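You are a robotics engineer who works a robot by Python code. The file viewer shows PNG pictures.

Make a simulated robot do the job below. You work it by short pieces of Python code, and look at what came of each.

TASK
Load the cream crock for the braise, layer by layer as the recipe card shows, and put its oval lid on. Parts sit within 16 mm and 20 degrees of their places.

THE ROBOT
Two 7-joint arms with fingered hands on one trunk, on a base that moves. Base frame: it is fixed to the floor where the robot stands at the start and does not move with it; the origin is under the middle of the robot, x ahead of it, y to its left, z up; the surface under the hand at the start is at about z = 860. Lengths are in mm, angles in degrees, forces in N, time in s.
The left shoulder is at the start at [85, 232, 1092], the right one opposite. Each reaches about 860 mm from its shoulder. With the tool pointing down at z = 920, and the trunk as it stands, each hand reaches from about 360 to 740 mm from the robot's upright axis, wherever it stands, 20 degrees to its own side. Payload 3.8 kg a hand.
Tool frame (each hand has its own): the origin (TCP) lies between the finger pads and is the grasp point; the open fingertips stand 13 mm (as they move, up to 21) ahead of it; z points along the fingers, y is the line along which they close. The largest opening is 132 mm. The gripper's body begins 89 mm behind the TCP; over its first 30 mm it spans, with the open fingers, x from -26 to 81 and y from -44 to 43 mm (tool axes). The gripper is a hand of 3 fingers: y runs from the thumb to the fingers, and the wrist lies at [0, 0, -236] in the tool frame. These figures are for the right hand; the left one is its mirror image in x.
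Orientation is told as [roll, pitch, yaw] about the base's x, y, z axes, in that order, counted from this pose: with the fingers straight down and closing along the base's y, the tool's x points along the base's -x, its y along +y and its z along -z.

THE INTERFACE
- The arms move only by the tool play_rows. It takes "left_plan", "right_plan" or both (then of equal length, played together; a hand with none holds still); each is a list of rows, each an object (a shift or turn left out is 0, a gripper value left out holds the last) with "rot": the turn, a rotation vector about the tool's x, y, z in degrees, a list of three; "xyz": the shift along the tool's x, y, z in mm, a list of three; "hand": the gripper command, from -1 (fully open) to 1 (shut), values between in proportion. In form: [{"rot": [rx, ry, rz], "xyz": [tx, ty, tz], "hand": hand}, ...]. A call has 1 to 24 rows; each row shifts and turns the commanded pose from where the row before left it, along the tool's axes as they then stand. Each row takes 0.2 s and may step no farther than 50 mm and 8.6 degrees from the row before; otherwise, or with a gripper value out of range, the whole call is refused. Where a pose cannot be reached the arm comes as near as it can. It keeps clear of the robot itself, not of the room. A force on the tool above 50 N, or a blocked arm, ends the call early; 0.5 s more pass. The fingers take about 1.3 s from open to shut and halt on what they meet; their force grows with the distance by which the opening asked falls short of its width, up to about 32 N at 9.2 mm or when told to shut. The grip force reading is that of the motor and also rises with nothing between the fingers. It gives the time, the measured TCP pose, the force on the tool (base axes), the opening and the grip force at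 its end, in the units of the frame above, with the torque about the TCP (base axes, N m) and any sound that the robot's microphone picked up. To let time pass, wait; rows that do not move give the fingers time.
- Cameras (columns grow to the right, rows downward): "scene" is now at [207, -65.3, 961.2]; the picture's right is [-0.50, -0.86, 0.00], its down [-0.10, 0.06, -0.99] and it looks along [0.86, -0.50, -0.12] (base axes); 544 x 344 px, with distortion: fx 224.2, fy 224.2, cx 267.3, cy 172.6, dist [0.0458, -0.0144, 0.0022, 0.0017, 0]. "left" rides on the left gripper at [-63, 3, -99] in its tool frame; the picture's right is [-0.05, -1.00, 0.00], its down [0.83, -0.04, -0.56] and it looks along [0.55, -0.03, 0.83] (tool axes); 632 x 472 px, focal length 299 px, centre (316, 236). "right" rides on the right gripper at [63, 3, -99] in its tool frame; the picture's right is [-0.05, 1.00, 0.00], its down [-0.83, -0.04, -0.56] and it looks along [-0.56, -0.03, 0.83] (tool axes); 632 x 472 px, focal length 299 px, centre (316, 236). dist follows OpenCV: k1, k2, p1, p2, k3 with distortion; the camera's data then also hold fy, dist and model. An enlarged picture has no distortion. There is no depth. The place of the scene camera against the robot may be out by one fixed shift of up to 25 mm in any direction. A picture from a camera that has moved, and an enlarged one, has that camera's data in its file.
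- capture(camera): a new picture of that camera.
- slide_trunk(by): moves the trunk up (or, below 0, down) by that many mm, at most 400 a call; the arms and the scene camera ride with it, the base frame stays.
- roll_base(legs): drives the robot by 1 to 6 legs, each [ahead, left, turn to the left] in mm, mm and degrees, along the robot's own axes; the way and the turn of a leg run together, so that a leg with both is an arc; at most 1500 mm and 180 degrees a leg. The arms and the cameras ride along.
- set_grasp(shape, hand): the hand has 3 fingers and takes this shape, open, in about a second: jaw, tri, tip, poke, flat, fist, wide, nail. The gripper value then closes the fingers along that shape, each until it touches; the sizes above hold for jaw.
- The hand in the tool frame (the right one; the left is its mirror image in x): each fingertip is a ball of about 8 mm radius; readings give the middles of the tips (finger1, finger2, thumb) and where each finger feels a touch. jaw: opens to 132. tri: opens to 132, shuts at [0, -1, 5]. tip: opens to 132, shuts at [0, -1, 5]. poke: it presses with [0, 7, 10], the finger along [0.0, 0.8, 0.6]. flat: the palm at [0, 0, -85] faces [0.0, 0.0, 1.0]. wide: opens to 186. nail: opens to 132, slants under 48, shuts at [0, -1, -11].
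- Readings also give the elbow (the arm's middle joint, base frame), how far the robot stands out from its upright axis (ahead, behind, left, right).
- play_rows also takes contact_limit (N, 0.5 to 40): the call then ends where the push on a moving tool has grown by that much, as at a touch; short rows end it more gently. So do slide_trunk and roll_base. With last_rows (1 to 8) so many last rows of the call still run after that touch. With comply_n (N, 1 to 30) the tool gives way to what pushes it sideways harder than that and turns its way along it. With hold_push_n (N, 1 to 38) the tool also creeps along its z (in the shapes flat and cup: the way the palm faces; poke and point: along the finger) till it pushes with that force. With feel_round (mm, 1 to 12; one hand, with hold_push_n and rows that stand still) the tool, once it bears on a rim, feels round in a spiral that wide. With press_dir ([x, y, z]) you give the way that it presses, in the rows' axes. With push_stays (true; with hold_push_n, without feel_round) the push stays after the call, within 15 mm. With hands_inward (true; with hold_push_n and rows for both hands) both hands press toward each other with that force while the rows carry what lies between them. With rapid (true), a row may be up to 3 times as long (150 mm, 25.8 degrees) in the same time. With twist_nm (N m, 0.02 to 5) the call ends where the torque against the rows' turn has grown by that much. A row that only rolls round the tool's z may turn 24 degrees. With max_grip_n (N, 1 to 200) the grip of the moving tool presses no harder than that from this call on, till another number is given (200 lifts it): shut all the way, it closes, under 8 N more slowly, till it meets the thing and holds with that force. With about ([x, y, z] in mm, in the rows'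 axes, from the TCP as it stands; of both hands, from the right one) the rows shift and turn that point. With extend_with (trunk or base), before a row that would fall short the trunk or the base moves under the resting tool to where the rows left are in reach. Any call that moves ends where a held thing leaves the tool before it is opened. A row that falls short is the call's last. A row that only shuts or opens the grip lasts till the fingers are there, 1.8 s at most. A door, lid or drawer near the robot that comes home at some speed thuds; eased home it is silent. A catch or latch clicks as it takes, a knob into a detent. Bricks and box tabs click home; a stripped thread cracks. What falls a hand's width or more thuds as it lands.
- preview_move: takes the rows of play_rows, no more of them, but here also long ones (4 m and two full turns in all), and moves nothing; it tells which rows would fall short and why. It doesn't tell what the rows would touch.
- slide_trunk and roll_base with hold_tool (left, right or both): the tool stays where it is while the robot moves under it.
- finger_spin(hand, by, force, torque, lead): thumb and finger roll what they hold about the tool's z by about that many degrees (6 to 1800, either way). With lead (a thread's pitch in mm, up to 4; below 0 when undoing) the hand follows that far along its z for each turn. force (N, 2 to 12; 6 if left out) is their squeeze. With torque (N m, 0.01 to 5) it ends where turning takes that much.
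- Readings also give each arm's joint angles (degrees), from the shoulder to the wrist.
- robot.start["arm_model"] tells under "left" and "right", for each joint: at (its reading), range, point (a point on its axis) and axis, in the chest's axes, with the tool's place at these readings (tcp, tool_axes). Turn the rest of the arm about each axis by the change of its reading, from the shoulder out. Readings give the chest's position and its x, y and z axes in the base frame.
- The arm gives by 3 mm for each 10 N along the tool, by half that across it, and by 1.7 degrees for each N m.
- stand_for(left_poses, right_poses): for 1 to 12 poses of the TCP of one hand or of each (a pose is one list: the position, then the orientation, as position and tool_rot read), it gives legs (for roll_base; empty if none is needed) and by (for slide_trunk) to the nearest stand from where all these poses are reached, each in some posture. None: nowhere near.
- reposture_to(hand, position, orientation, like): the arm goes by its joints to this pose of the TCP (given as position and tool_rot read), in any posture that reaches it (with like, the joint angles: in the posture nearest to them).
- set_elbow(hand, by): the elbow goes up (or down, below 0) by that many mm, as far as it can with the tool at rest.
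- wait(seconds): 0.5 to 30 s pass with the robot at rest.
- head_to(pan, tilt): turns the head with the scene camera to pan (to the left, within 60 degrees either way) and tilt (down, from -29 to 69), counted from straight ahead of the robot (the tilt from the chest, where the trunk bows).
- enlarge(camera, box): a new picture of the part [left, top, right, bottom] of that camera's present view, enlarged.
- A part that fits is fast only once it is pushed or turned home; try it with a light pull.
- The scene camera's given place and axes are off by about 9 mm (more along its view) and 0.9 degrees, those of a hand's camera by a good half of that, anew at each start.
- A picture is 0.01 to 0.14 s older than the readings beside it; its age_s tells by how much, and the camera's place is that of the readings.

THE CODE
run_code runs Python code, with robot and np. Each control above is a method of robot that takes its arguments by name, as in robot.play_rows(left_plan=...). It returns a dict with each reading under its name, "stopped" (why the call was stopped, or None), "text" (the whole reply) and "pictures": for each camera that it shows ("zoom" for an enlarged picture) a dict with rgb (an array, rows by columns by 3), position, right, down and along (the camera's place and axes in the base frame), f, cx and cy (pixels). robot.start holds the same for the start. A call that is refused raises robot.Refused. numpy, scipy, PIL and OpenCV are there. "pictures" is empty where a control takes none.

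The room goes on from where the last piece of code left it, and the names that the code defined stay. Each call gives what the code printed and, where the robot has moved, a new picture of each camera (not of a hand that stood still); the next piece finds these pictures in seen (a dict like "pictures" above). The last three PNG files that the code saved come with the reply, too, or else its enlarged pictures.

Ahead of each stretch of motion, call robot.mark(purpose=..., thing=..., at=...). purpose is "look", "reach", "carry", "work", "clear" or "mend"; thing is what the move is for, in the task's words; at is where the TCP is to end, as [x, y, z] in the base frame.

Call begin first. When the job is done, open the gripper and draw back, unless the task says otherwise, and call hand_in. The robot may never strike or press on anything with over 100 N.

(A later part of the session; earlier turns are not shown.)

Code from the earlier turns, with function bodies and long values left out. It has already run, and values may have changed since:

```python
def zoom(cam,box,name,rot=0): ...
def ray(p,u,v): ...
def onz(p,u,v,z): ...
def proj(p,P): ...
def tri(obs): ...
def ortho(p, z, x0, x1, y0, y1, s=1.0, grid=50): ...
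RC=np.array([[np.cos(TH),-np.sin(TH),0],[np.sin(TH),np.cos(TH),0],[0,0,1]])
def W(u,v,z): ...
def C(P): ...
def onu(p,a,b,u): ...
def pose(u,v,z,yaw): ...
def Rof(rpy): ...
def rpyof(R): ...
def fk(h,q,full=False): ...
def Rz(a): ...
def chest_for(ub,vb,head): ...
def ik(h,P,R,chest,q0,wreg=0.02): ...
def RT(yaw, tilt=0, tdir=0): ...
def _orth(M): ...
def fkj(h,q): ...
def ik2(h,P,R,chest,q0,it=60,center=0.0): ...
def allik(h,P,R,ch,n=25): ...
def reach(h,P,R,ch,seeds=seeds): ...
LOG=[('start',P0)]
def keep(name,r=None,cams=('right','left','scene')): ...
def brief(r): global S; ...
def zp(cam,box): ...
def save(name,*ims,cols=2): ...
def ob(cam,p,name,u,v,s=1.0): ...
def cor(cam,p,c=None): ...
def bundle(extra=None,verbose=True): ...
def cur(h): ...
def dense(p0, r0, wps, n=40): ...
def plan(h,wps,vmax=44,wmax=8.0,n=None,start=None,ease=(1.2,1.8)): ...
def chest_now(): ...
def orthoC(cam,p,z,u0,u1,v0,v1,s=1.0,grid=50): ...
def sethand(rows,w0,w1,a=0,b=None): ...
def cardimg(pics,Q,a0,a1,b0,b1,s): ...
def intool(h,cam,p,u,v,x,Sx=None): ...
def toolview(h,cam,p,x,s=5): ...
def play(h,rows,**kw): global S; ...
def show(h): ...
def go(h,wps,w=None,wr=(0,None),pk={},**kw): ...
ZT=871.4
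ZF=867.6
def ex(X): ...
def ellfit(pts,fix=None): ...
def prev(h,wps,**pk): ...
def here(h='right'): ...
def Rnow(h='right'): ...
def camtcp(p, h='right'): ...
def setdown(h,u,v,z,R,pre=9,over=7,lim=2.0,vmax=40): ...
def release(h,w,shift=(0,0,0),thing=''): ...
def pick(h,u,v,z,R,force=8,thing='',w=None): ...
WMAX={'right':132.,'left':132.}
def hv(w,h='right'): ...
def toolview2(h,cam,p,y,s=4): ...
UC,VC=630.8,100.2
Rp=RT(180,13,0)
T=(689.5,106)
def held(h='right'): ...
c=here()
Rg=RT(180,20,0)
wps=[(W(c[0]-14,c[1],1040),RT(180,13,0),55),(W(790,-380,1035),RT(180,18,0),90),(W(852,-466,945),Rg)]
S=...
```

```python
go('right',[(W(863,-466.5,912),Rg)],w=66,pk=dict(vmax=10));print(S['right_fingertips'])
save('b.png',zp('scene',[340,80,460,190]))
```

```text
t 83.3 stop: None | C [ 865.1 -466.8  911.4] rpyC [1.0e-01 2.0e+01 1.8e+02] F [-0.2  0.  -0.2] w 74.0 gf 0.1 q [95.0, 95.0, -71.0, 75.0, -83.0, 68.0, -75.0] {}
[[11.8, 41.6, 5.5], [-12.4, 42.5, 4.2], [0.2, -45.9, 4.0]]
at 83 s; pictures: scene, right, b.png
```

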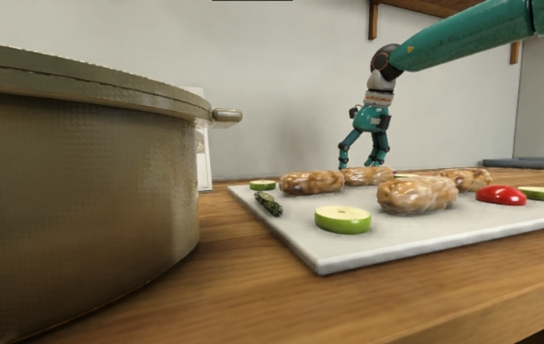

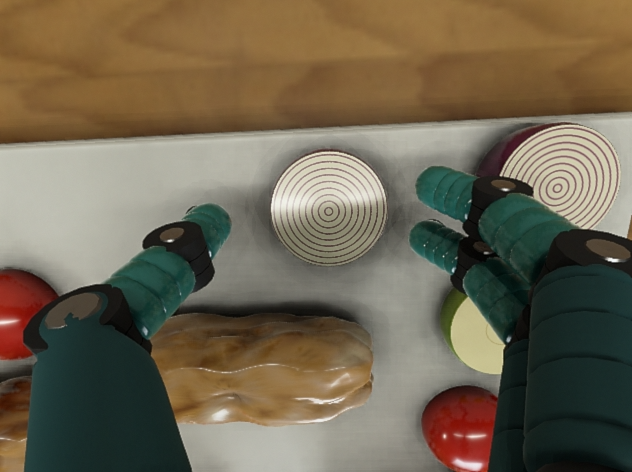

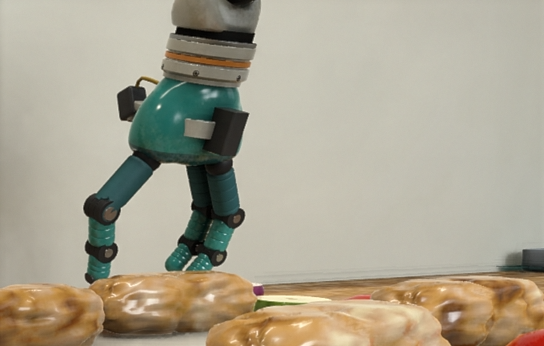

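```python
p=seen['right']
for n,uv,x in [('th dj',(173,236),10),('th mj',(75,307),11),('f dj',(505,186),22),('f mj',(610,251),23)]: print(n,intool('right','right',p,*uv,x).round(1))
# joint places against the tip's |y|
TH_={'t':[17.4,27.8,45.9,96.4],'dj':[27.3,34.8,48.5,87],'djz':[-21,-21.5,-22,-33],'mj':[47.8,52.5,57,64],'mjz':[-48,-50,-54,-56],'tz':[3,4,4,-10]}
FI_={'t':[17,26,42,95.5],'dj':[31.8,37.9,49,88],'djz':[-19.7,-21.3,-21,-32],'mj':[42.7,48.2,54,64],'mjz':[-50,-51.6,-54,-56],'tz':[4.6,4.8,5,-7.7]}
_sph=np.array([[np.cos(a)*np.cos(b),np.sin(a)*np.cos(b),np.sin(b)] for a in np.radians(np.arange(0,360,30)) for b in np.radians([-90,-60,-30,0,30,60,90])])
_an=np.radians(np.arange(0,360,30))
def handpts(tip):
    out={}
    for nm,D,sg,x in (('th',TH_,-1,0),('f1',FI_,1,12),('f2',FI_,1,-12)):
        g=lambda k:np.interp(tip,D['t'],D[k])
        t=np.array([x,sg*tip,g('tz')]);dj=np.array([x,sg*g('dj'),g('djz')]);mj=np.array([x,sg*g('mj'),g('mjz')]);bs=np.array([x,sg*30,-95])
        P=[t+8.3*_sph,t+np.array([[dx,sg*a,b] for dx in(-4,4) for a,b in((10,3),(4,10.5))])]
        for c_,r_,hw in((dj,9.5,10.5),(mj,10.5,11.5)):
            P.append(np.array([c_+[s_*hw,r_*np.cos(a),r_*np.sin(a)] for a in _an for s_ in(-1,0,1)]))
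        P+= [(t+dj)/2+8.5*_sph,(dj+mj)/2+9.5*_sph,(mj+bs)/2+11*_sph]
        out[nm]=np.concatenate(P)
    out['body']=np.array([[30*np.cos(a),45*np.sin(a),z] for a in _an for z in(-92,-120)]+[[-50,y,z] for y in(-10,10) for z in(-112,-147)]+[[x,y,z] for y in(-11,17) for x,z in((70,-110),(83,-128),(55,-120))])
    return out
def wallclear(X):
    X=np.atleast_2d(X);du=X[:,0]-UC;dv=X[:,1]-VC;a,b=145.3,108.3
    g=np.sqrt((du/b)**2+(dv/a)**2)+1e-9;d=-(g-1)*g/np.sqrt((du/b**2)**2+(dv/a**2)**2+1e-12)
    top=X[:,2]-997
    return np.where(top>0,np.hypot(np.maximum(d,0),top),d)
def clear(Pc,R,tip):
    Rc=RC.T@R;return {k:round(float(wallclear(v@Rc.T+Pc).min()),1) for k,v in handpts(tip).items()}
for yaw in (90,84,78):
  for tilt in (18,24,30):
    R=RT(yaw,tilt,yaw-180);Rc=RC.T@R
    oc=np.array([629.5,-11,882.5]);Pc=oc-Rc@[0,0,4.5]
    print(yaw,tilt,clear(Pc,R,33),clear(Pc,R,38),(Pc+Rc@[-12,33,5]).round(),(Pc+Rc@[12,33,5]).round())
for yaw in (96,102):
  for tilt in (18,24,30):
    R=RT(yaw,tilt,yaw-180);Rc=RC.T@R
    oc=np.array([629.5,-11,882.5]);Pc=oc-Rc@[0,0,4.5]
    print(yaw,tilt,clear(Pc,R,33),clear(Pc,R,38),(Pc+Rc@[-12,33,5]).round(),(Pc+Rc@[12,33,5]).round())
```

```text
th dj [ 10.  -48.6 -24. ]
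th mj [ 11.  -58.5 -52.7]
f dj [ 22.   45.1 -25.1]
f mj [ 23.   47.9 -55.1]
90 18 {'th': 9.2, 'f1': 0.9, 'f2': 17.2, 'body': 16.0} {'th': 8.5, 'f1': -1.2, 'f2': 15.7, 'body': 16.0} [596.   0. 878.] [596. -23. 886.]
90 24 {'th': 12.7, 'f1': 3.2, 'f2': 19.7, 'body': 23.4} {'th': 12.1, 'f1': 1.0, 'f2': 17.1, 'body': 23.4} [596.  -0. 877.] [596. -22. 887.]
90 30 {'th': 15.5, 'f1': 4.8, 'f2': 21.0, 'body': 33.9} {'th': 12.5, 'f1': 2.1, 'f2': 18.3, 'body': 33.9} [596.  -1. 876.] [596. -22. 888.]
84 18 {'th': 4.4, 'f1': 4.4, 'f2': 22.7, 'body': 16.1} {'th': 3.6, 'f1': 2.4, 'f2': 20.4, 'body': 16.1} [598.   4. 878.] [595. -19. 886.]
84 24 {'th': 7.8, 'f1': 6.8, 'f2': 24.3, 'body': 24.0} {'th': 7.0, 'f1': 4.8, 'f2': 21.9, 'body': 24.0} [598.   3. 877.] [596. -19. 887.]
84 30 {'th': 10.9, 'f1': 7.4, 'f2': 25.7, 'body': 34.9} {'th': 8.9, 'f1': 5.1, 'f2': 22.6, 'body': 34.9} [598.   3. 876.] [596. -18. 888.]
78 18 {'th': -0.1, 'f1': 8.1, 'f2': 27.6, 'body': 16.1} {'th': -0.9, 'f1': 6.3, 'f2': 25.4, 'body': 16.1} [600.   7. 878.] [595. -15. 886.]
78 24 {'th': 3.1, 'f1': 10.4, 'f2': 29.2, 'body': 23.6} {'th': 2.3, 'f1': 8.5, 'f2': 27.0, 'body': 23.6} [599.   6. 877.] [595. -15. 887.]
78 30 {'th': 5.9, 'f1': 10.2, 'f2': 29.5, 'body': 34.1} {'th': 5.1, 'f1': 8.2, 'f2': 27.1, 'body': 34.1} [599.   6. 876.] [595. -15. 888.]
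96 18 {'th': 14.2, 'f1': -2.3, 'f2': 11.9, 'body': 16.0} {'th': 13.5, 'f1': -4.6, 'f2': 10.4, 'body': 16.0} [596.  -3. 878.] [598. -26. 886.]
96 24 {'th': 18.0, 'f1': -0.1, 'f2': 14.8, 'body': 22.7} {'th': 16.3, 'f1': -2.5, 'f2': 12.5, 'body': 22.7} [596.  -4. 877.] [598. -26. 887.]
96 30 {'th': 18.6, 'f1': 2.1, 'f2': 16.5, 'body': 32.7} {'th': 16.2, 'f1': -0.9, 'f2': 13.7, 'body': 32.7} [596.  -4. 876.] [598. -25. 888.]
102 18 {'th': 19.5, 'f1': -5.9, 'f2': 6.9, 'body': 16.0} {'th': 18.9, 'f1': -7.7, 'f2': 5.4, 'body': 16.0} [595.  -7. 878.] [600. -29. 886.]
102 24 {'th': 22.5, 'f1': -3.2, 'f2': 9.5, 'body': 22.2} {'th': 20.4, 'f1': -5.6, 'f2': 8.0, 'body': 22.2} [595.  -7. 877.] [600. -29. 887.]
102 30 {'th': 21.8, 'f1': -1.0, 'f2': 11.8, 'body': 31.5} {'th': 19.8, 'f1': -3.7, 'f2': 9.3, 'body': 31.5} [595.  -8. 876.] [599. -28. 888.]
at 83 s; pictures: none, as the robot has not moved
```

```python
def tcp_for(cc,R,off=(0,0,4.5)): return np.array(cc,float)-(RC.T@R)@np.array(off,float)
Rg=RT(180,16,0);t=tcp_for((865,-466.5,886.2),Rg)
robot.mark(purpose='reach',thing='onion',at=list(W(*t)))
r=go('right',[(W(*t),Rg)],w=66,wr=(0,1),pk=dict(vmax=10))
play('right',[{'hand':1.0}],max_grip_n=8);print(S['right_fingertips'],S.get('right_mean force'))
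g0=robot.capture(camera='right')['pictures']['right'];SG=dict(S)
if held():
    robot.mark(purpose='carry',thing='onion',at=list(W(629.5,-10,887)))
    c=here();go('right',[(W(c[0]-3,c[1],c[2]+25),Rnow())],pk=dict(vmax=12));print(S['right_fingertips'])
save('a.png',g0)
```

```text
t 84.8 stop: None | C [ 861.6 -465.7  890.5] rpyC [ -0.2  16.2 179.8] F [-0.5 -0.3  0.3] w 65.6 gf 0.1 q [94.0, 92.0, -72.0, 71.0, -82.0, 70.0, -77.0] {}
t 86.1 stop: None | C [ 861.6 -466.2  890.5] rpyC [ -0.2  16.2 179.8] F [-0.5  0.5  0.2] w 46.8 gf 7.6 q [94.0, 92.0, -72.0, 71.0, -82.0, 70.0, -77.0] {'right_touch': [[9.6, 25.0, 5.4], [-9.7, 23.8, 6.4], [-0.2, -25.8, 3.7]]}
[[11.9, 30.8, 5.3], [-11.6, 29.8, 4.4], [0.1, -32.2, 3.2]] [-0.05, 0.22, 0.09]
t 87.2 stop: None | C [ 858.4 -466.1  916.5] rpyC [ -0.2  16.3 179.8] F [ 0.1 -0.2 -0.4] w 45.9 gf 8.1 q [96.0, 94.0, -70.0, 72.0, -82.0, 74.0, -77.0] {'right_touch': [[9.7, 25.0, 4.6], [-10.2, 24.2, 6.0], [-0.5, -24.9, 3.7]]}
[[11.9, 30.8, 5.3], [-11.6, 29.8, 4.4], [0.2, -32.6, 3.9]]
at 87 s; pictures: scene, right, a.png
```

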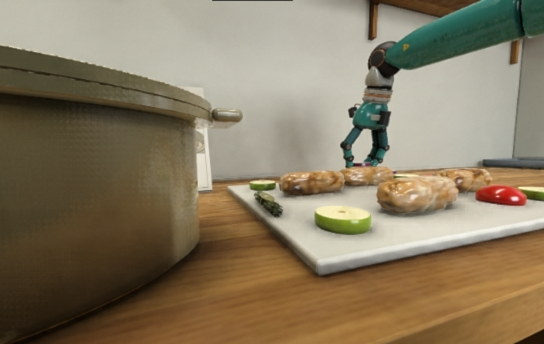

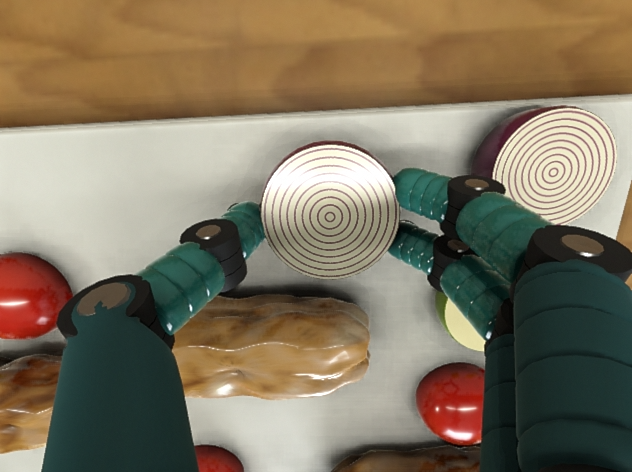

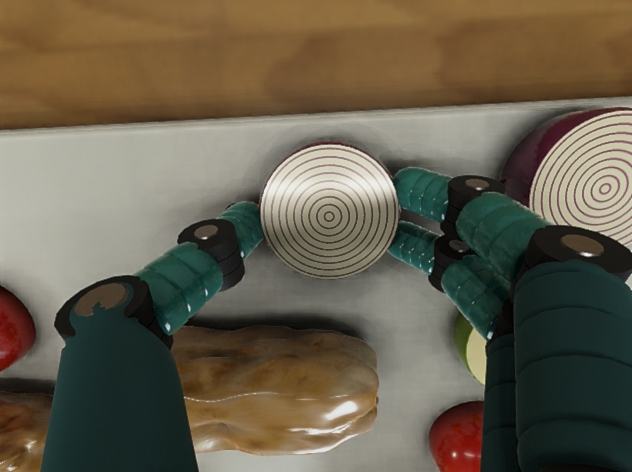

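```python
def offs(Sx,X,h='right'): return Rof(Sx[h+'_tool_rot']).T@(np.array(X)-np.array(Sx[h+'_position']))
X=onz(cor('right',g0),329.5,216.5,892.5);print(C(X));X[2]=ZT+10.5
OO=offs(SG,X);print(OO)
Rp=RT(84,22,84-180);t=tcp_for((629.5,-10.5,ZF+11.5),Rp,OO);print(t,clear(t,Rp,31.5),clear(t,Rp,37))
c=here()
wps=[(W(c[0]-40,c[1]+40,1050),RT(165,17,-15),80),(W(t[0],t[1]+30,1055),Rp,45),(W(t[0],t[1]+10,925),Rp)]
if prev('right',wps+[(W(*t),Rp)]):
    go('right',wps,pk=dict(vmax=40,ease=(2,2)))
    p=robot.capture(camera='right')['pictures']['right']
    save('a.png',orthoC('right',p,884,520,740,-70,220,3.5,20))
    save('b.png',zp('left',[100,170,300,320]))
```

```text
[ 864.8096383  -466.07441276  892.5       ]
[ 0.66775223 -0.08817095  9.14995709]
[629.83531402  -6.46618887 887.3335481 ] {'th': 8.8, 'f1': 8.9, 'f2': 26.6, 'body': 22.9} {'th': 7.9, 'f1': 6.6, 'f2': 23.9, 'body': 22.9}
t 92.2 stop: None | C [629.7   1.9 926.4] rpyC [ 0.3 21.9 84.6] F [-0.5 -0.1 -0.8] w 45.9 gf 8.1 q [139.0, 37.0, -100.0, 92.0, -63.0, 94.0, 93.0] {'right_touch': [[10.5, 25.1, 4.8], [-9.9, 24.1, 5.9], [0.0, -25.6, 3.7]]}
at 92 s; pictures: scene, right, a.png, b.png
```

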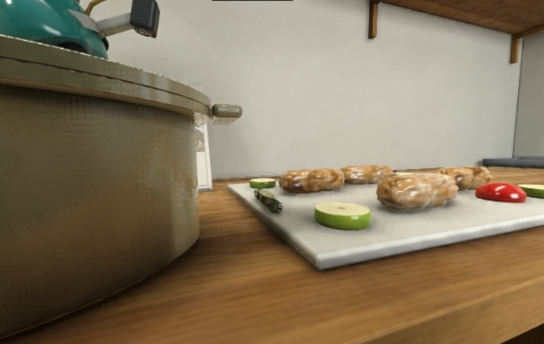

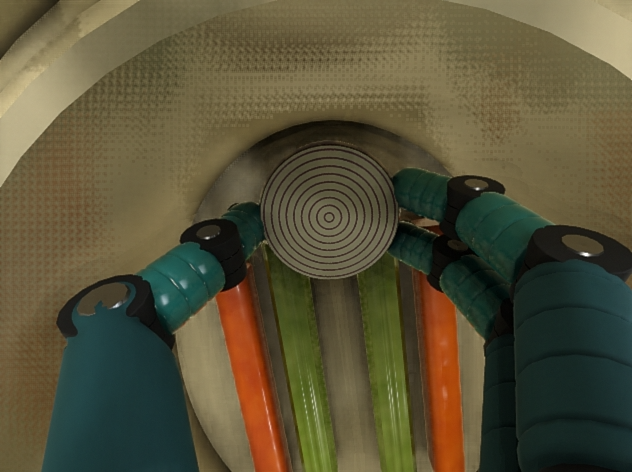

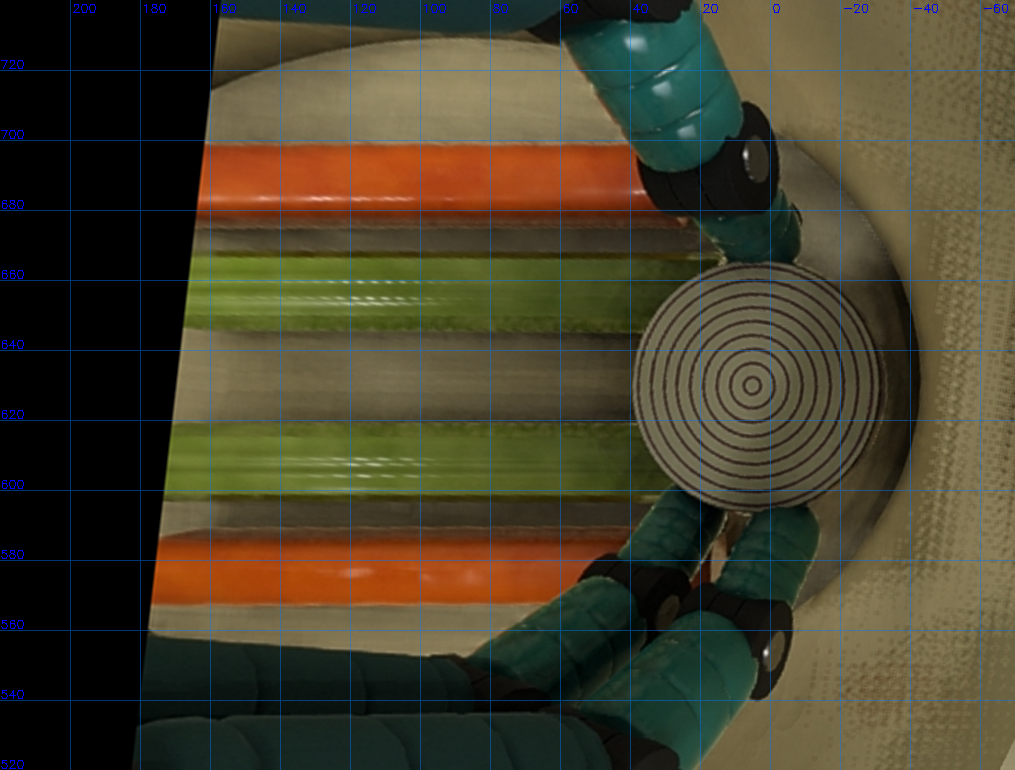

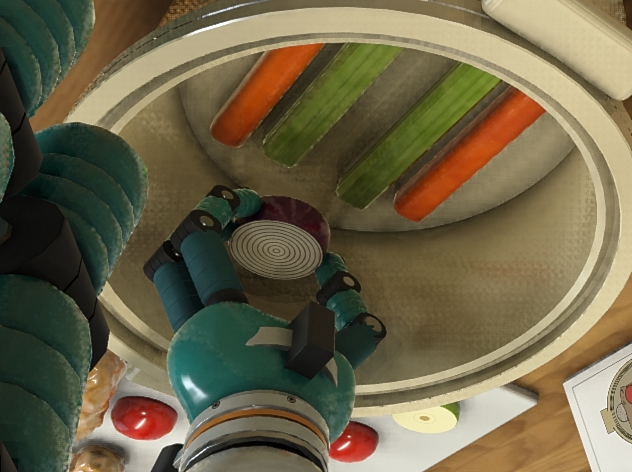

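```python
LOG.append(('overO1',dict(seen)))
t=tcp_for((629.8,-12,ZF+11.5),Rp,OO)
r=go('right',[(W(t[0],t[1],910),Rp,5),(W(t[0],t[1],t[2]-6),Rp)],pk=dict(vmax=5,ease=(0,0)),contact_limit=2.5)
print(t);save('b.png',zp('left',[100,170,300,320]))
```

```text
t 94.8 stop: stopped in row 10 (right hand): the force on the tool changed by as much as was asked; the commanded pose now lies on the row's line, as far along as the tool got | C [630.1  -9.4 887.9] rpyC [-0.2 21.9 83.9] F [ 0.2 -0.4  0.9] w 46.0 gf 7.9 q [136.0, 37.0, -102.0, 95.0, -66.0, 90.0, 95.0] {'right_touch': [[9.5, 25.2, 4.9], [-10.2, 23.6, 5.8], [0.2, -26.5, 3.8]]}
[630.13531402  -7.96618887 887.3335481 ]
at 95 s; pictures: scene, right, b.png
```

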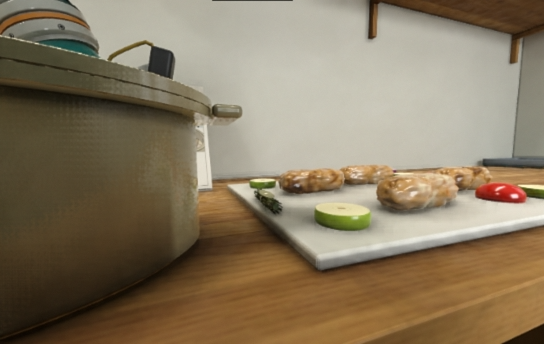

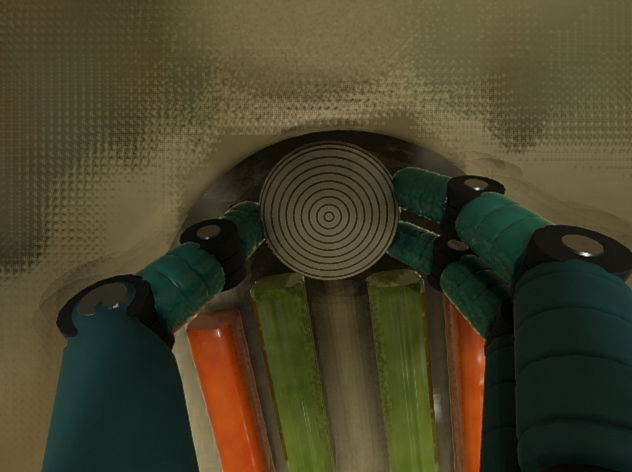

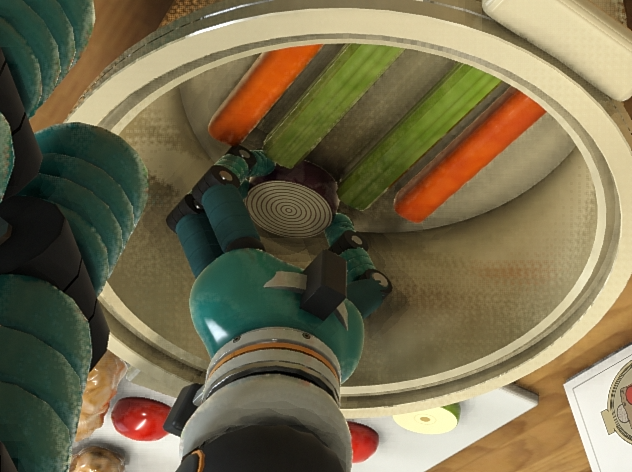

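```python
LOG.append(('inO1',dict(seen)))
for yaw in (90,96,102):
    R=RT(yaw,22,yaw);tt=tcp_for((631.5,208,ZF+11.5),R,OO*[-1,1,1]);print(yaw,clear(tt,R,31.5),clear(tt,R,37))
c=here();Rg=RT(0,16,0);t=tcp_for((870.5,-565,886.2),Rg)
wps=[(W(c[0],c[1]+5,925),Rnow(),15),(W(c[0]+5,c[1]+25,1055),RT(84,14,-96),45),(W(790,-430,1030),RT(15,12,0),90),(W(t[0]-10,t[1],930),Rg)]
if prev('right',wps+[(W(*t),Rg)]):
    release('right',58,(0,0,0),'onion')
    robot.mark(purpose='reach',thing='onion',at=list(W(*t)))
    go('right',wps,w=68,wr=(6,10),pk=dict(ease=(2.5,1.8)))
    p=robot.capture(camera='right')['pictures']['right']
    save('a.png',orthoC('right',p,892.5,780,940,-660,-460,4,10))
    save('b.png',zp('left',[110,150,320,307]))
```

```text
90 {'th': 14.0, 'f1': 24.8, 'f2': 8.8, 'body': 38.2} {'th': 13.2, 'f1': 22.5, 'f2': 6.4, 'body': 38.2}
96 {'th': 9.1, 'f1': 30.1, 'f2': 12.4, 'body': 37.2} {'th': 8.3, 'f1': 27.4, 'f2': 10.1, 'body': 37.2}
102 {'th': 4.5, 'f1': 35.1, 'f2': 16.2, 'body': 32.6} {'th': 3.5, 'f1': 32.5, 'f2': 14.2, 'body': 32.6}
t 96.0 stop: None | C [630.1  -9.4 888.1] rpyC [-0.3 22.  83.8] F [ 0.7 -0.3  0.3] w 57.5 gf 0.0 q [136.0, 37.0, -102.0, 95.0, -66.0, 90.0, 95.0] {'right_touch': [None, [-17.7, 55.2, -10.4], None]}
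t 100.7 stop: None | C [ 855.5 -562.4  931.1] rpyC [  0.  -16.    0.2] F [ 0.6 -1.   1. ] w 67.2 gf 0.1 q [121.0, 93.0, -109.0, 51.0, -63.0, 70.0, 80.0] {}
at 101 s; pictures: scene, right, a.png, b.png
```

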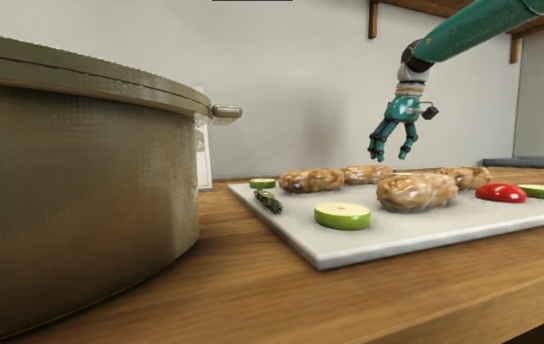

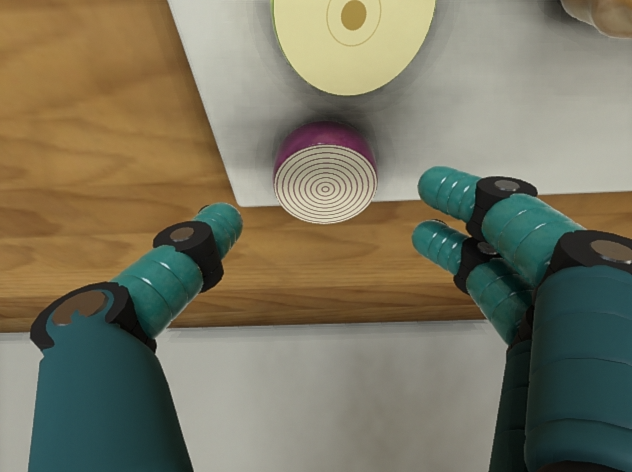

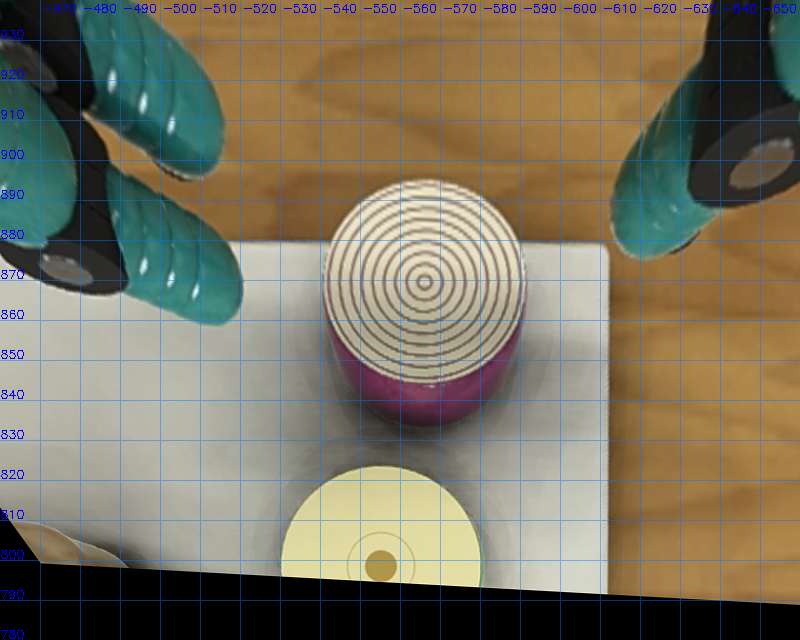

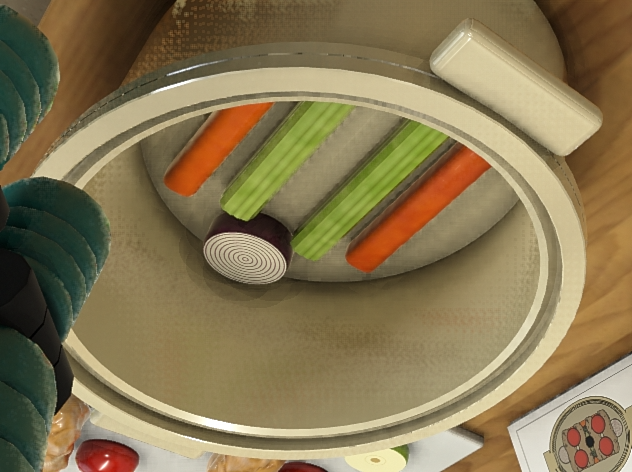

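```python
LOG.append(('hoverO2',dict(seen)))
t=tcp_for((870,-566,886.2),Rg)
robot.mark(purpose='reach',thing='onion',at=list(W(*t)))
r=go('right',[(W(t[0],t[1],t[2]+15),Rg,10),(W(*t),Rg)],pk=dict(vmax=15))
play('right',[{'hand':1.0}],max_grip_n=8);print(S['right_fingertips'],S.get('right_mean force'))
g0=robot.capture(camera='right')['pictures']['right'];SG=dict(S)
if held():
    X=onz(cor('right',g0),*proj(cor('right',g0),W(870,-566,892.5)),892.5);X[2]=ZT+10.5;OO=offs(SG,X);print(OO)
    Rp=RT(95,21,95);t=tcp_for((631.5,209,ZF+11.5),Rp,OO);c=here()
    wps=[(W(c[0]-45,c[1]+45,1050),RT(10,14,10),80),(W(t[0],t[1]-35,1055),Rp,45),(W(t[0],t[1]-10,925),Rp)]
    if prev('right',[(W(c[0]-3,c[1],c[2]+25),Rnow())]+wps+[(W(*t),Rp)]):
        robot.mark(purpose='carry',thing='onion',at=list(W(*t)))
        go('right',[(W(c[0]-3,c[1],c[2]+25),Rnow())],pk=dict(vmax=12))
        if held(): go('right',wps,pk=dict(vmax=42,ease=(2,2)))
    p=robot.capture(camera='right')['pictures']['right']
    save('a.png',orthoC('right',p,884,520,740,60,300,3.5,20))
save('b.png',g0,zp('left',[100,140,320,304]))
```

```text
t 102.0 stop: None | C [ 869.6 -568.7  888.8] rpyC [ -0.  -15.9  -0.4] F [-0.4 -0.9  0.2] w 67.2 gf 0.1 q [114.0, 88.0, -108.0, 46.0, -58.0, 66.0, 77.0] {}
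t 103.7 stop: None | C [ 869.5 -568.5  889. ] rpyC [ -0.  -15.9  -0.4] F [0.2 0.1 0.6] w 45.9 gf 8.2 q [114.0, 88.0, -108.0, 46.0, -58.0, 66.0, 77.0] {'right_touch': [[10.4, 28.2, 8.2], [-9.1, 26.6, 5.0], [1.8, -25.2, 4.2]]}
[[11.8, 33.1, 5.4], [-12.6, 31.3, 4.7], [0.6, -31.7, 3.9]] [0.28, 0.1, 0.84]
[1.5304424  2.50071652 6.9464846 ]
t 104.8 stop: None | C [ 867.1 -569.   914.2] rpyC [ -0.  -15.9  -0.4] F [ 0.  -0.1 -0.4] w 45.7 gf 7.8 q [117.0, 90.0, -108.0, 46.0, -60.0, 69.0, 78.0] {'right_touch': [[8.6, 26.5, 6.0], [-8.3, 26.4, 4.9], [0.5, -25.2, 4.6]]}
t 110.8 stop: None | C [632.  198.4 923.9] rpyC [  0. -21.  95.] F [ 0.7  0.4 -0.1] w 45.3 gf 8.4 q [135.0, 33.0, -94.0, 87.0, -65.0, 56.0, 82.0] {'right_touch': [[8.5, 26.2, 6.1], [-10.1, 26.5, 5.0], [1.0, -24.8, 3.6]]}
at 111 s; pictures: scene, right, a.png, b.png
```

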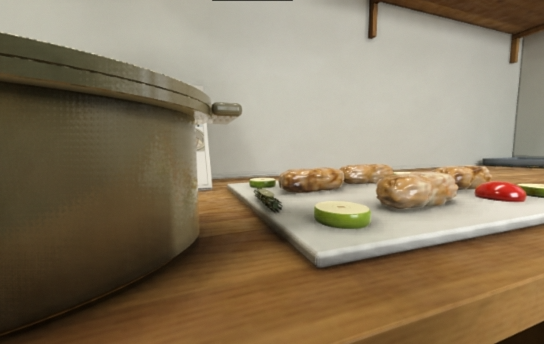

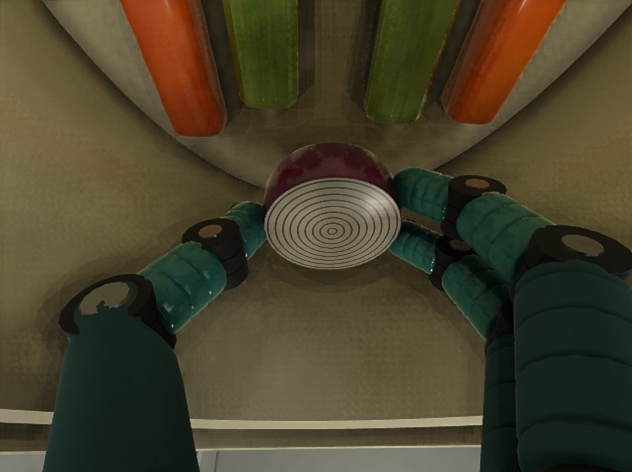

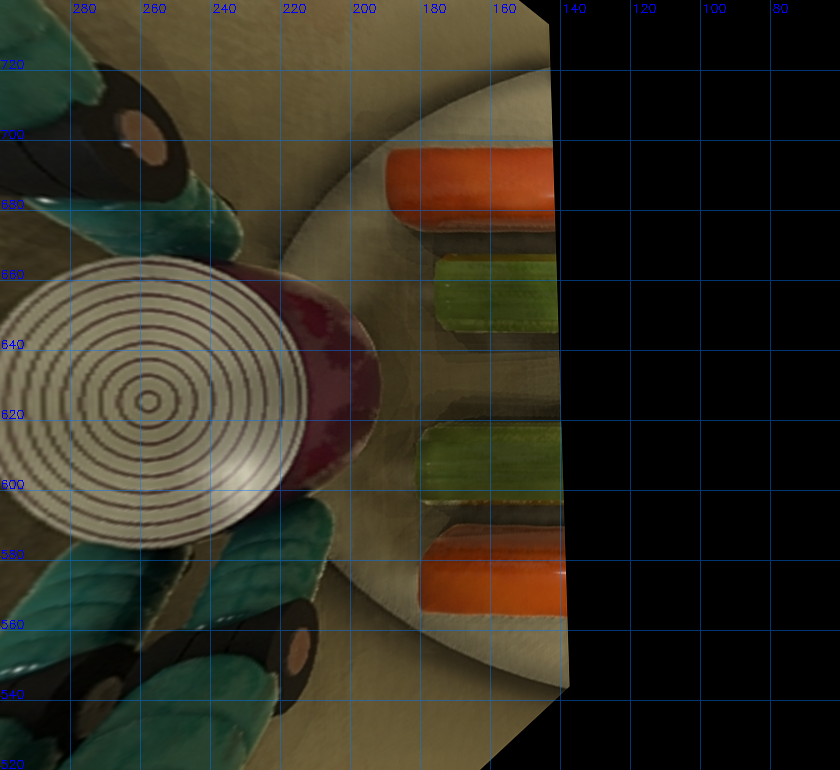

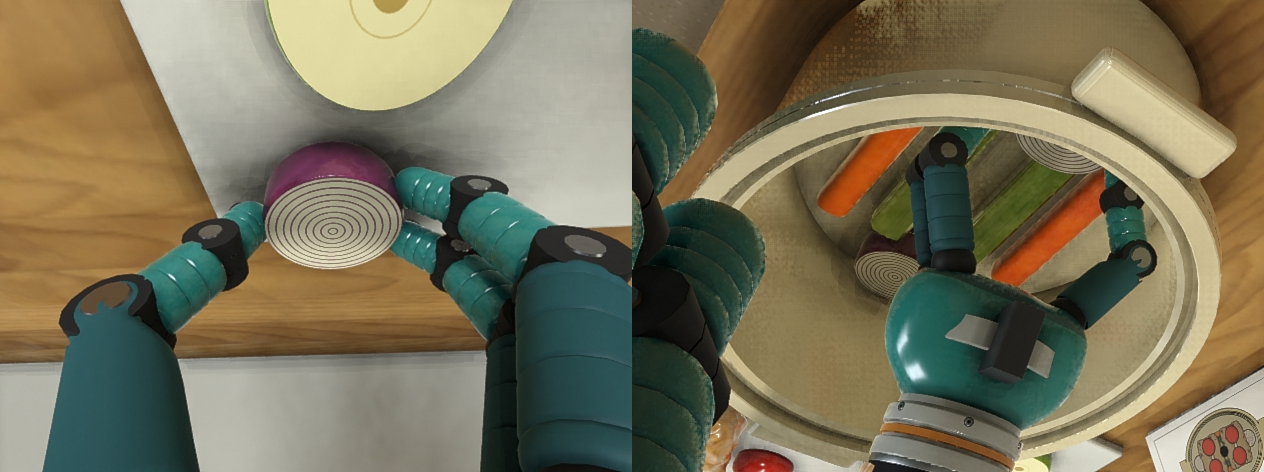

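```python
LOG.append(('overO2',dict(seen)))
X=onz(cor('right',g0),333,231,892.5);X[2]=ZT+10.5;OO=offs(SG,X);print(OO)
Rp=RT(91,19,91);t=tcp_for((632,211,ZF+11.5),Rp,OO);print(t,clear(t,Rp,32),clear(t,Rp,37))
r=go('right',[(W(t[0],t[1],909),Rp,5),(W(t[0],t[1],t[2]-6),Rp)],pk=dict(vmax=5,ease=(0,0)),contact_limit=2.5)
```

```text
[-0.0507366  -0.99257525  7.39689529]
[631.05044193 208.52688531 886.07738367] {'th': 8.9, 'f1': 21.0, 'f2': 4.3, 'body': 27.5} {'th': 8.2, 'f1': 19.3, 'f2': 2.2, 'body': 27.5}
t 113.5 stop: stopped in row 10 (right hand): the force on the tool changed by as much as was asked; the commanded pose now lies on the row's line, as far along as the tool got | C [630.6 209.6 886.8] rpyC [  0.1 -19.   90.9] F [0.5 0.4 1.1] w 45.6 gf 8.2 q [134.0, 29.0, -98.0, 85.0, -68.0, 54.0, 88.0] {'right_touch': [[9.7, 26.6, 6.1], [-10.4, 25.3, 4.3], [0.9, -24.6, 4.2]]}
at 114 s; pictures: scene, right
```

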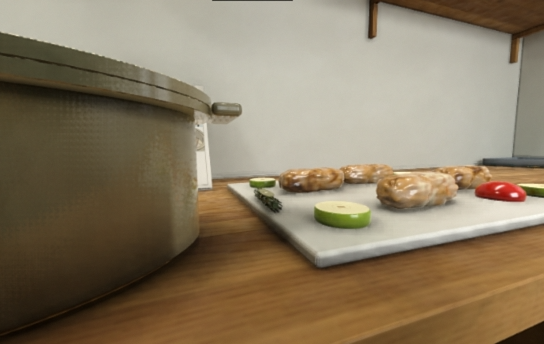

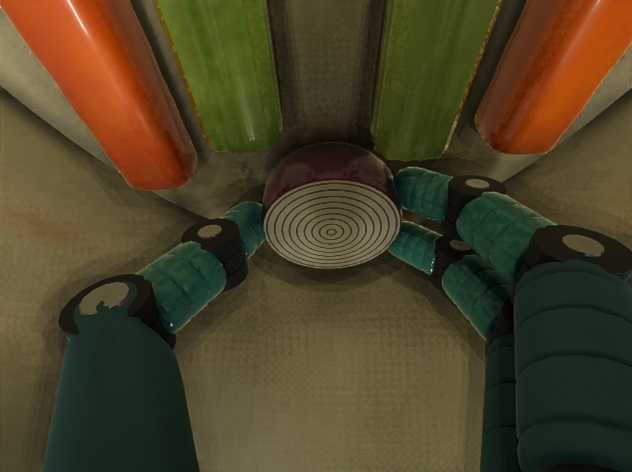

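```python
LOG.append(('inO2',dict(seen)))
c=here();Rg=RT(90)
wps=[(W(c[0],c[1]-5,925),Rnow(),15),(W(c[0],c[1]-45,1055),RT(90,10,90),55),(W(612,-270,1060),RT(90,0,90),70),(W(603,-322,975),Rg)]
if prev('right',wps+[(W(603,-329,890),Rg)]):
    release('right',56,(0,0,0),'onion')
    robot.mark(purpose='reach',thing='rib',at=list(W(603,-329,891)))
    go('right',wps,w=68,wr=(6,10),pk=dict(ease=(2.5,1.8)))
    p=robot.capture(camera='right')['pictures']['right']
    save('a.png',orthoC('right',p,890,540,720,-430,-200,4,10))
    save('b.png',zp('left',[110,150,320,307]),zp('scene',[360,150,480,226]))
```

```text
t 114.5 stop: None | C [630.6 209.8 886.7] rpyC [  0.2 -19.1  90.9] F [-0.5  0.8  0.3] w 54.6 gf 0.0 q [134.0, 29.0, -98.0, 85.0, -68.0, 54.0, 88.0] {}
t 118.5 stop: None | C [ 604.4 -320.3  974.3] rpyC [-0.1  0.1 90.1] F [ 0.1 -0.5  0. ] w 67.7 gf 0.0 q [138.0, 113.0, -96.0, 127.0, -69.0, 95.0, 53.0] {}
at 118 s; pictures: scene, right, a.png, b.png
```

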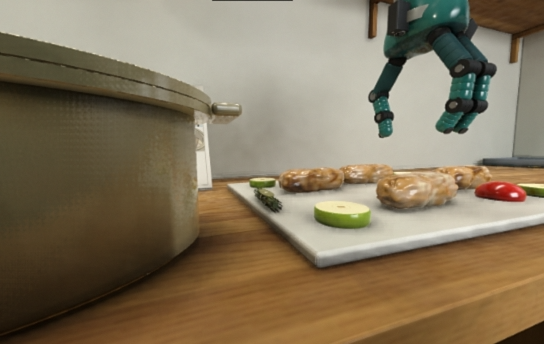

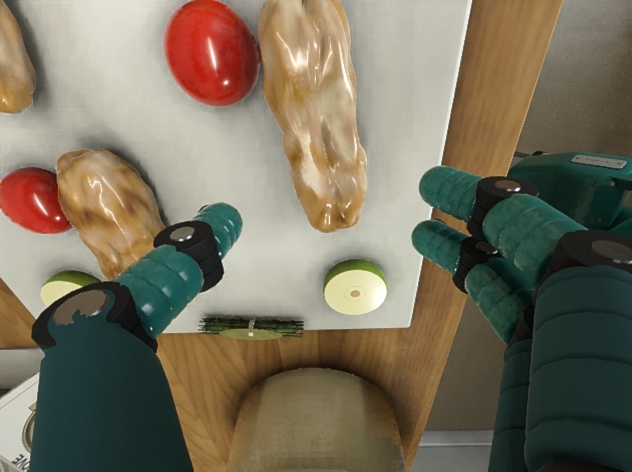

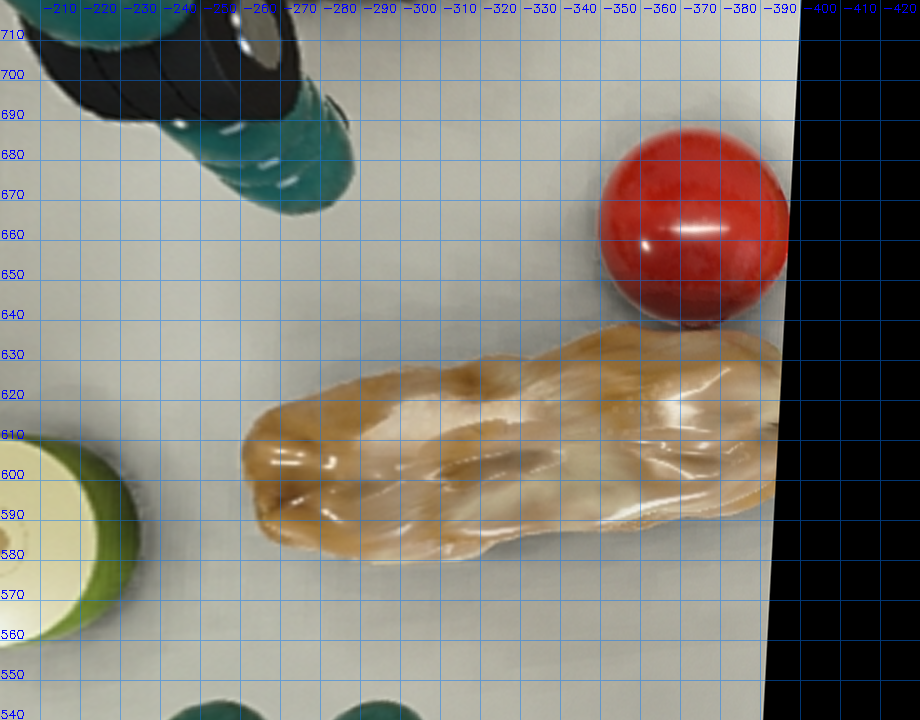

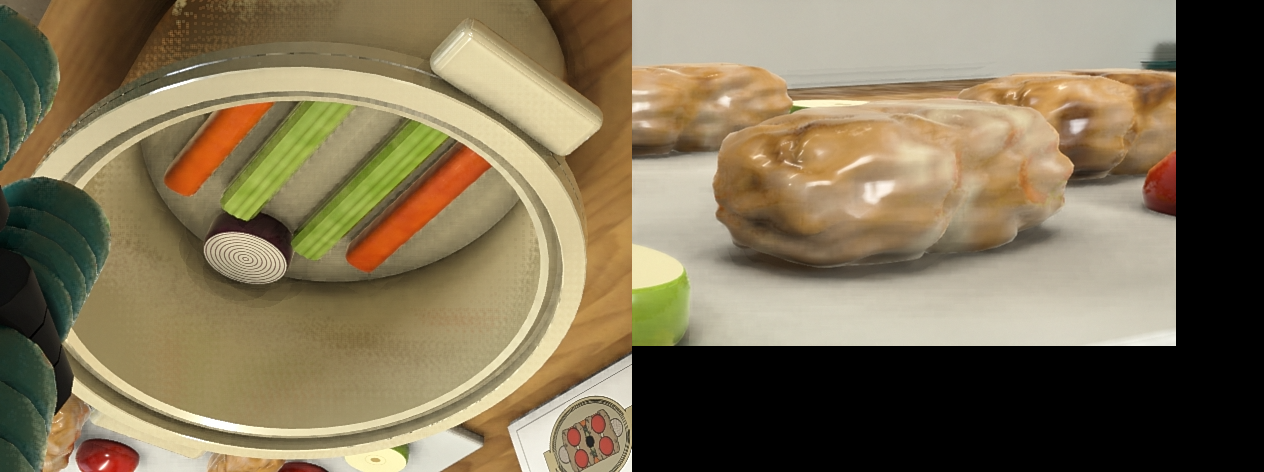

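```python
LOG.append(('hoverR1',dict(seen)))
Rg=RT(97)
ok=pick('right',608.8,-331,891.5,Rg,12,'rib');print(S.get('right_mean force'))
g0=robot.capture(camera='right')['pictures']['right'];SG=dict(S)
if ok:
    robot.mark(purpose='carry',thing='rib',at=list(W(UC,VC+79,909)))
    c=here();go('right',[(W(c[0],c[1],c[2]+25),Rnow())],pk=dict(vmax=10));print(S['right_fingertips'])
save('a.png',g0,zp('scene',[360,120,500,226]))
```

```text
t 119.9 stop: None | C [ 608.9 -332.4  893.9] rpyC [ 0.1  0.2 97. ] F [-0.6 -1.2  0. ] w 67.7 gf 0.1 q [128.0, 113.0, -102.0, 130.0, -79.0, 81.0, 44.0] {}
t 121.8 stop: None | C [ 608.9 -332.6  893.4] rpyC [ 0.1  0.2 97. ] F [0.3 0.1 0.5] w 39.5 gf 11.9 q [128.0, 113.0, -102.0, 130.0, -79.0, 81.0, 44.0] {'right_touch': [[11.8, 23.2, 5.3], [-10.9, 21.6, 4.6], [-0.2, -20.9, 3.9]]}
  tips [[11.9, 28.1, 4.9], [-12.5, 28.3, 4.2], [0.3, -28.4, 4.2]]
[-0.06, -0.09, 0.15]
t 122.9 stop: None | C [ 609.  -333.1  916.1] rpyC [ 0.   0.2 97. ] F [ 0.7 -0.1 -1.4] w 39.5 gf 12.1 q [129.0, 114.0, -98.0, 129.0, -76.0, 86.0, 44.0] {'right_touch': [[11.6, 22.7, 4.9], [-11.2, 22.0, 5.8], [0.1, -21.5, 4.9]]}
[[11.9, 28.1, 4.9], [-12.5, 28.3, 4.2], [0.3, -28.4, 4.2]]
at 123 s; pictures: scene, right, a.png
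```

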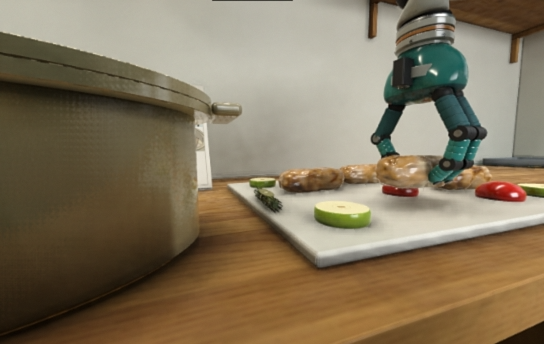

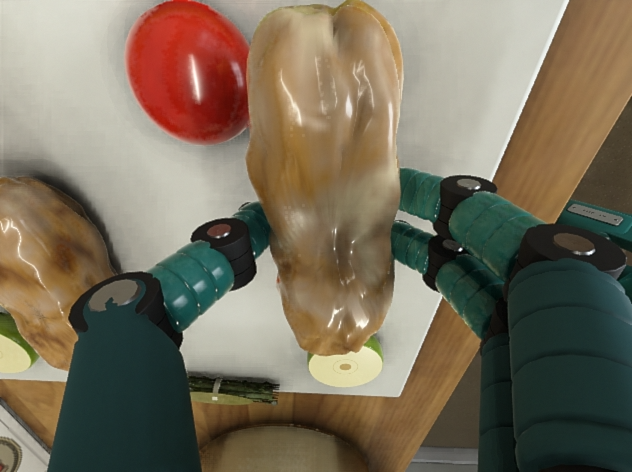

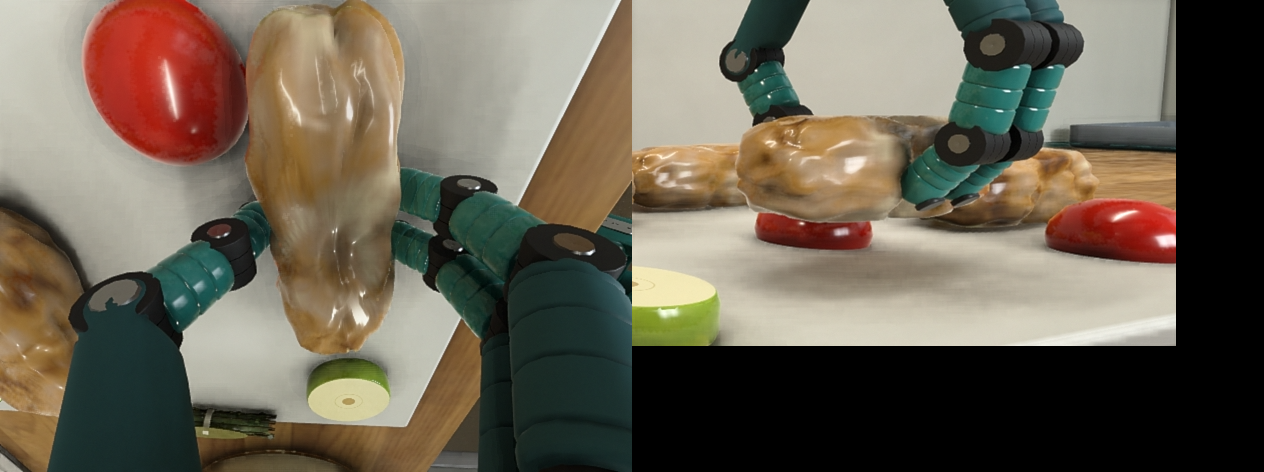

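```python
def intoolz(h,cam,p,u,v,z,Sx=None):
    Sx=Sx or S
    P=np.array(Sx[h+'_position']);R=Rof(Sx[h+'_tool_rot']);q=cor(cam,p)
    o=R.T@(q['position']-P);d=R.T@ray(q,u,v);return o+d*(z-o[2])/d[2]
print(intoolz('right','right',seen['right'],325,4,0),intoolz('right','right',seen['right'],335,354,-8))
Rp=RT(180,6,90);t=tcp_for((UC,VC+79,888.5+19),Rp,(0,0,3));print(t,clear(t,Rp,28.3),clear(t,Rp,34))
c=here()
wps=[(W(c[0],c[1]+20,1075),RT(115),70),(W(t[0],t[1]-25,1075),Rp,50),(W(t[0],t[1]-6,950),Rp)]
if prev('right',wps+[(W(*t),Rp)]):
    go('right',wps,pk=dict(vmax=38,ease=(2,2)))
    p=robot.capture(camera='right')['pictures']['right']
    save('a.png',orthoC('right',p,886,500,740,-60,280,3,20))
    save('b.png',zp('left',[100,140,340,320]))
```

```text
[66.15464977  1.28926461  0.        ] [-69.58216435   1.12110494  -8.        ]
[630.8        178.88641461 910.48356569] {'th': 8.2, 'f1': 79.0, 'f2': 79.0, 'body': 30.7} {'th': 6.9, 'f1': 82.6, 'f2': 82.6, 'body': 30.7}
t 127.5 stop: None | C [630.8 175.9 953.3] rpyC [ -6.1  -0.2 179.7] F [ 0.5  0.5 -2. ] w 39.5 gf 12.0 q [134.0, 27.0, -84.0, 78.0, -70.0, 81.0, -1.0] {'right_touch': [[11.5, 22.0, 5.1], [-11.6, 22.4, 4.3], [-0.3, -21.0, 3.6]]}
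at 127 s; pictures: scene, right, a.png, b.png
```

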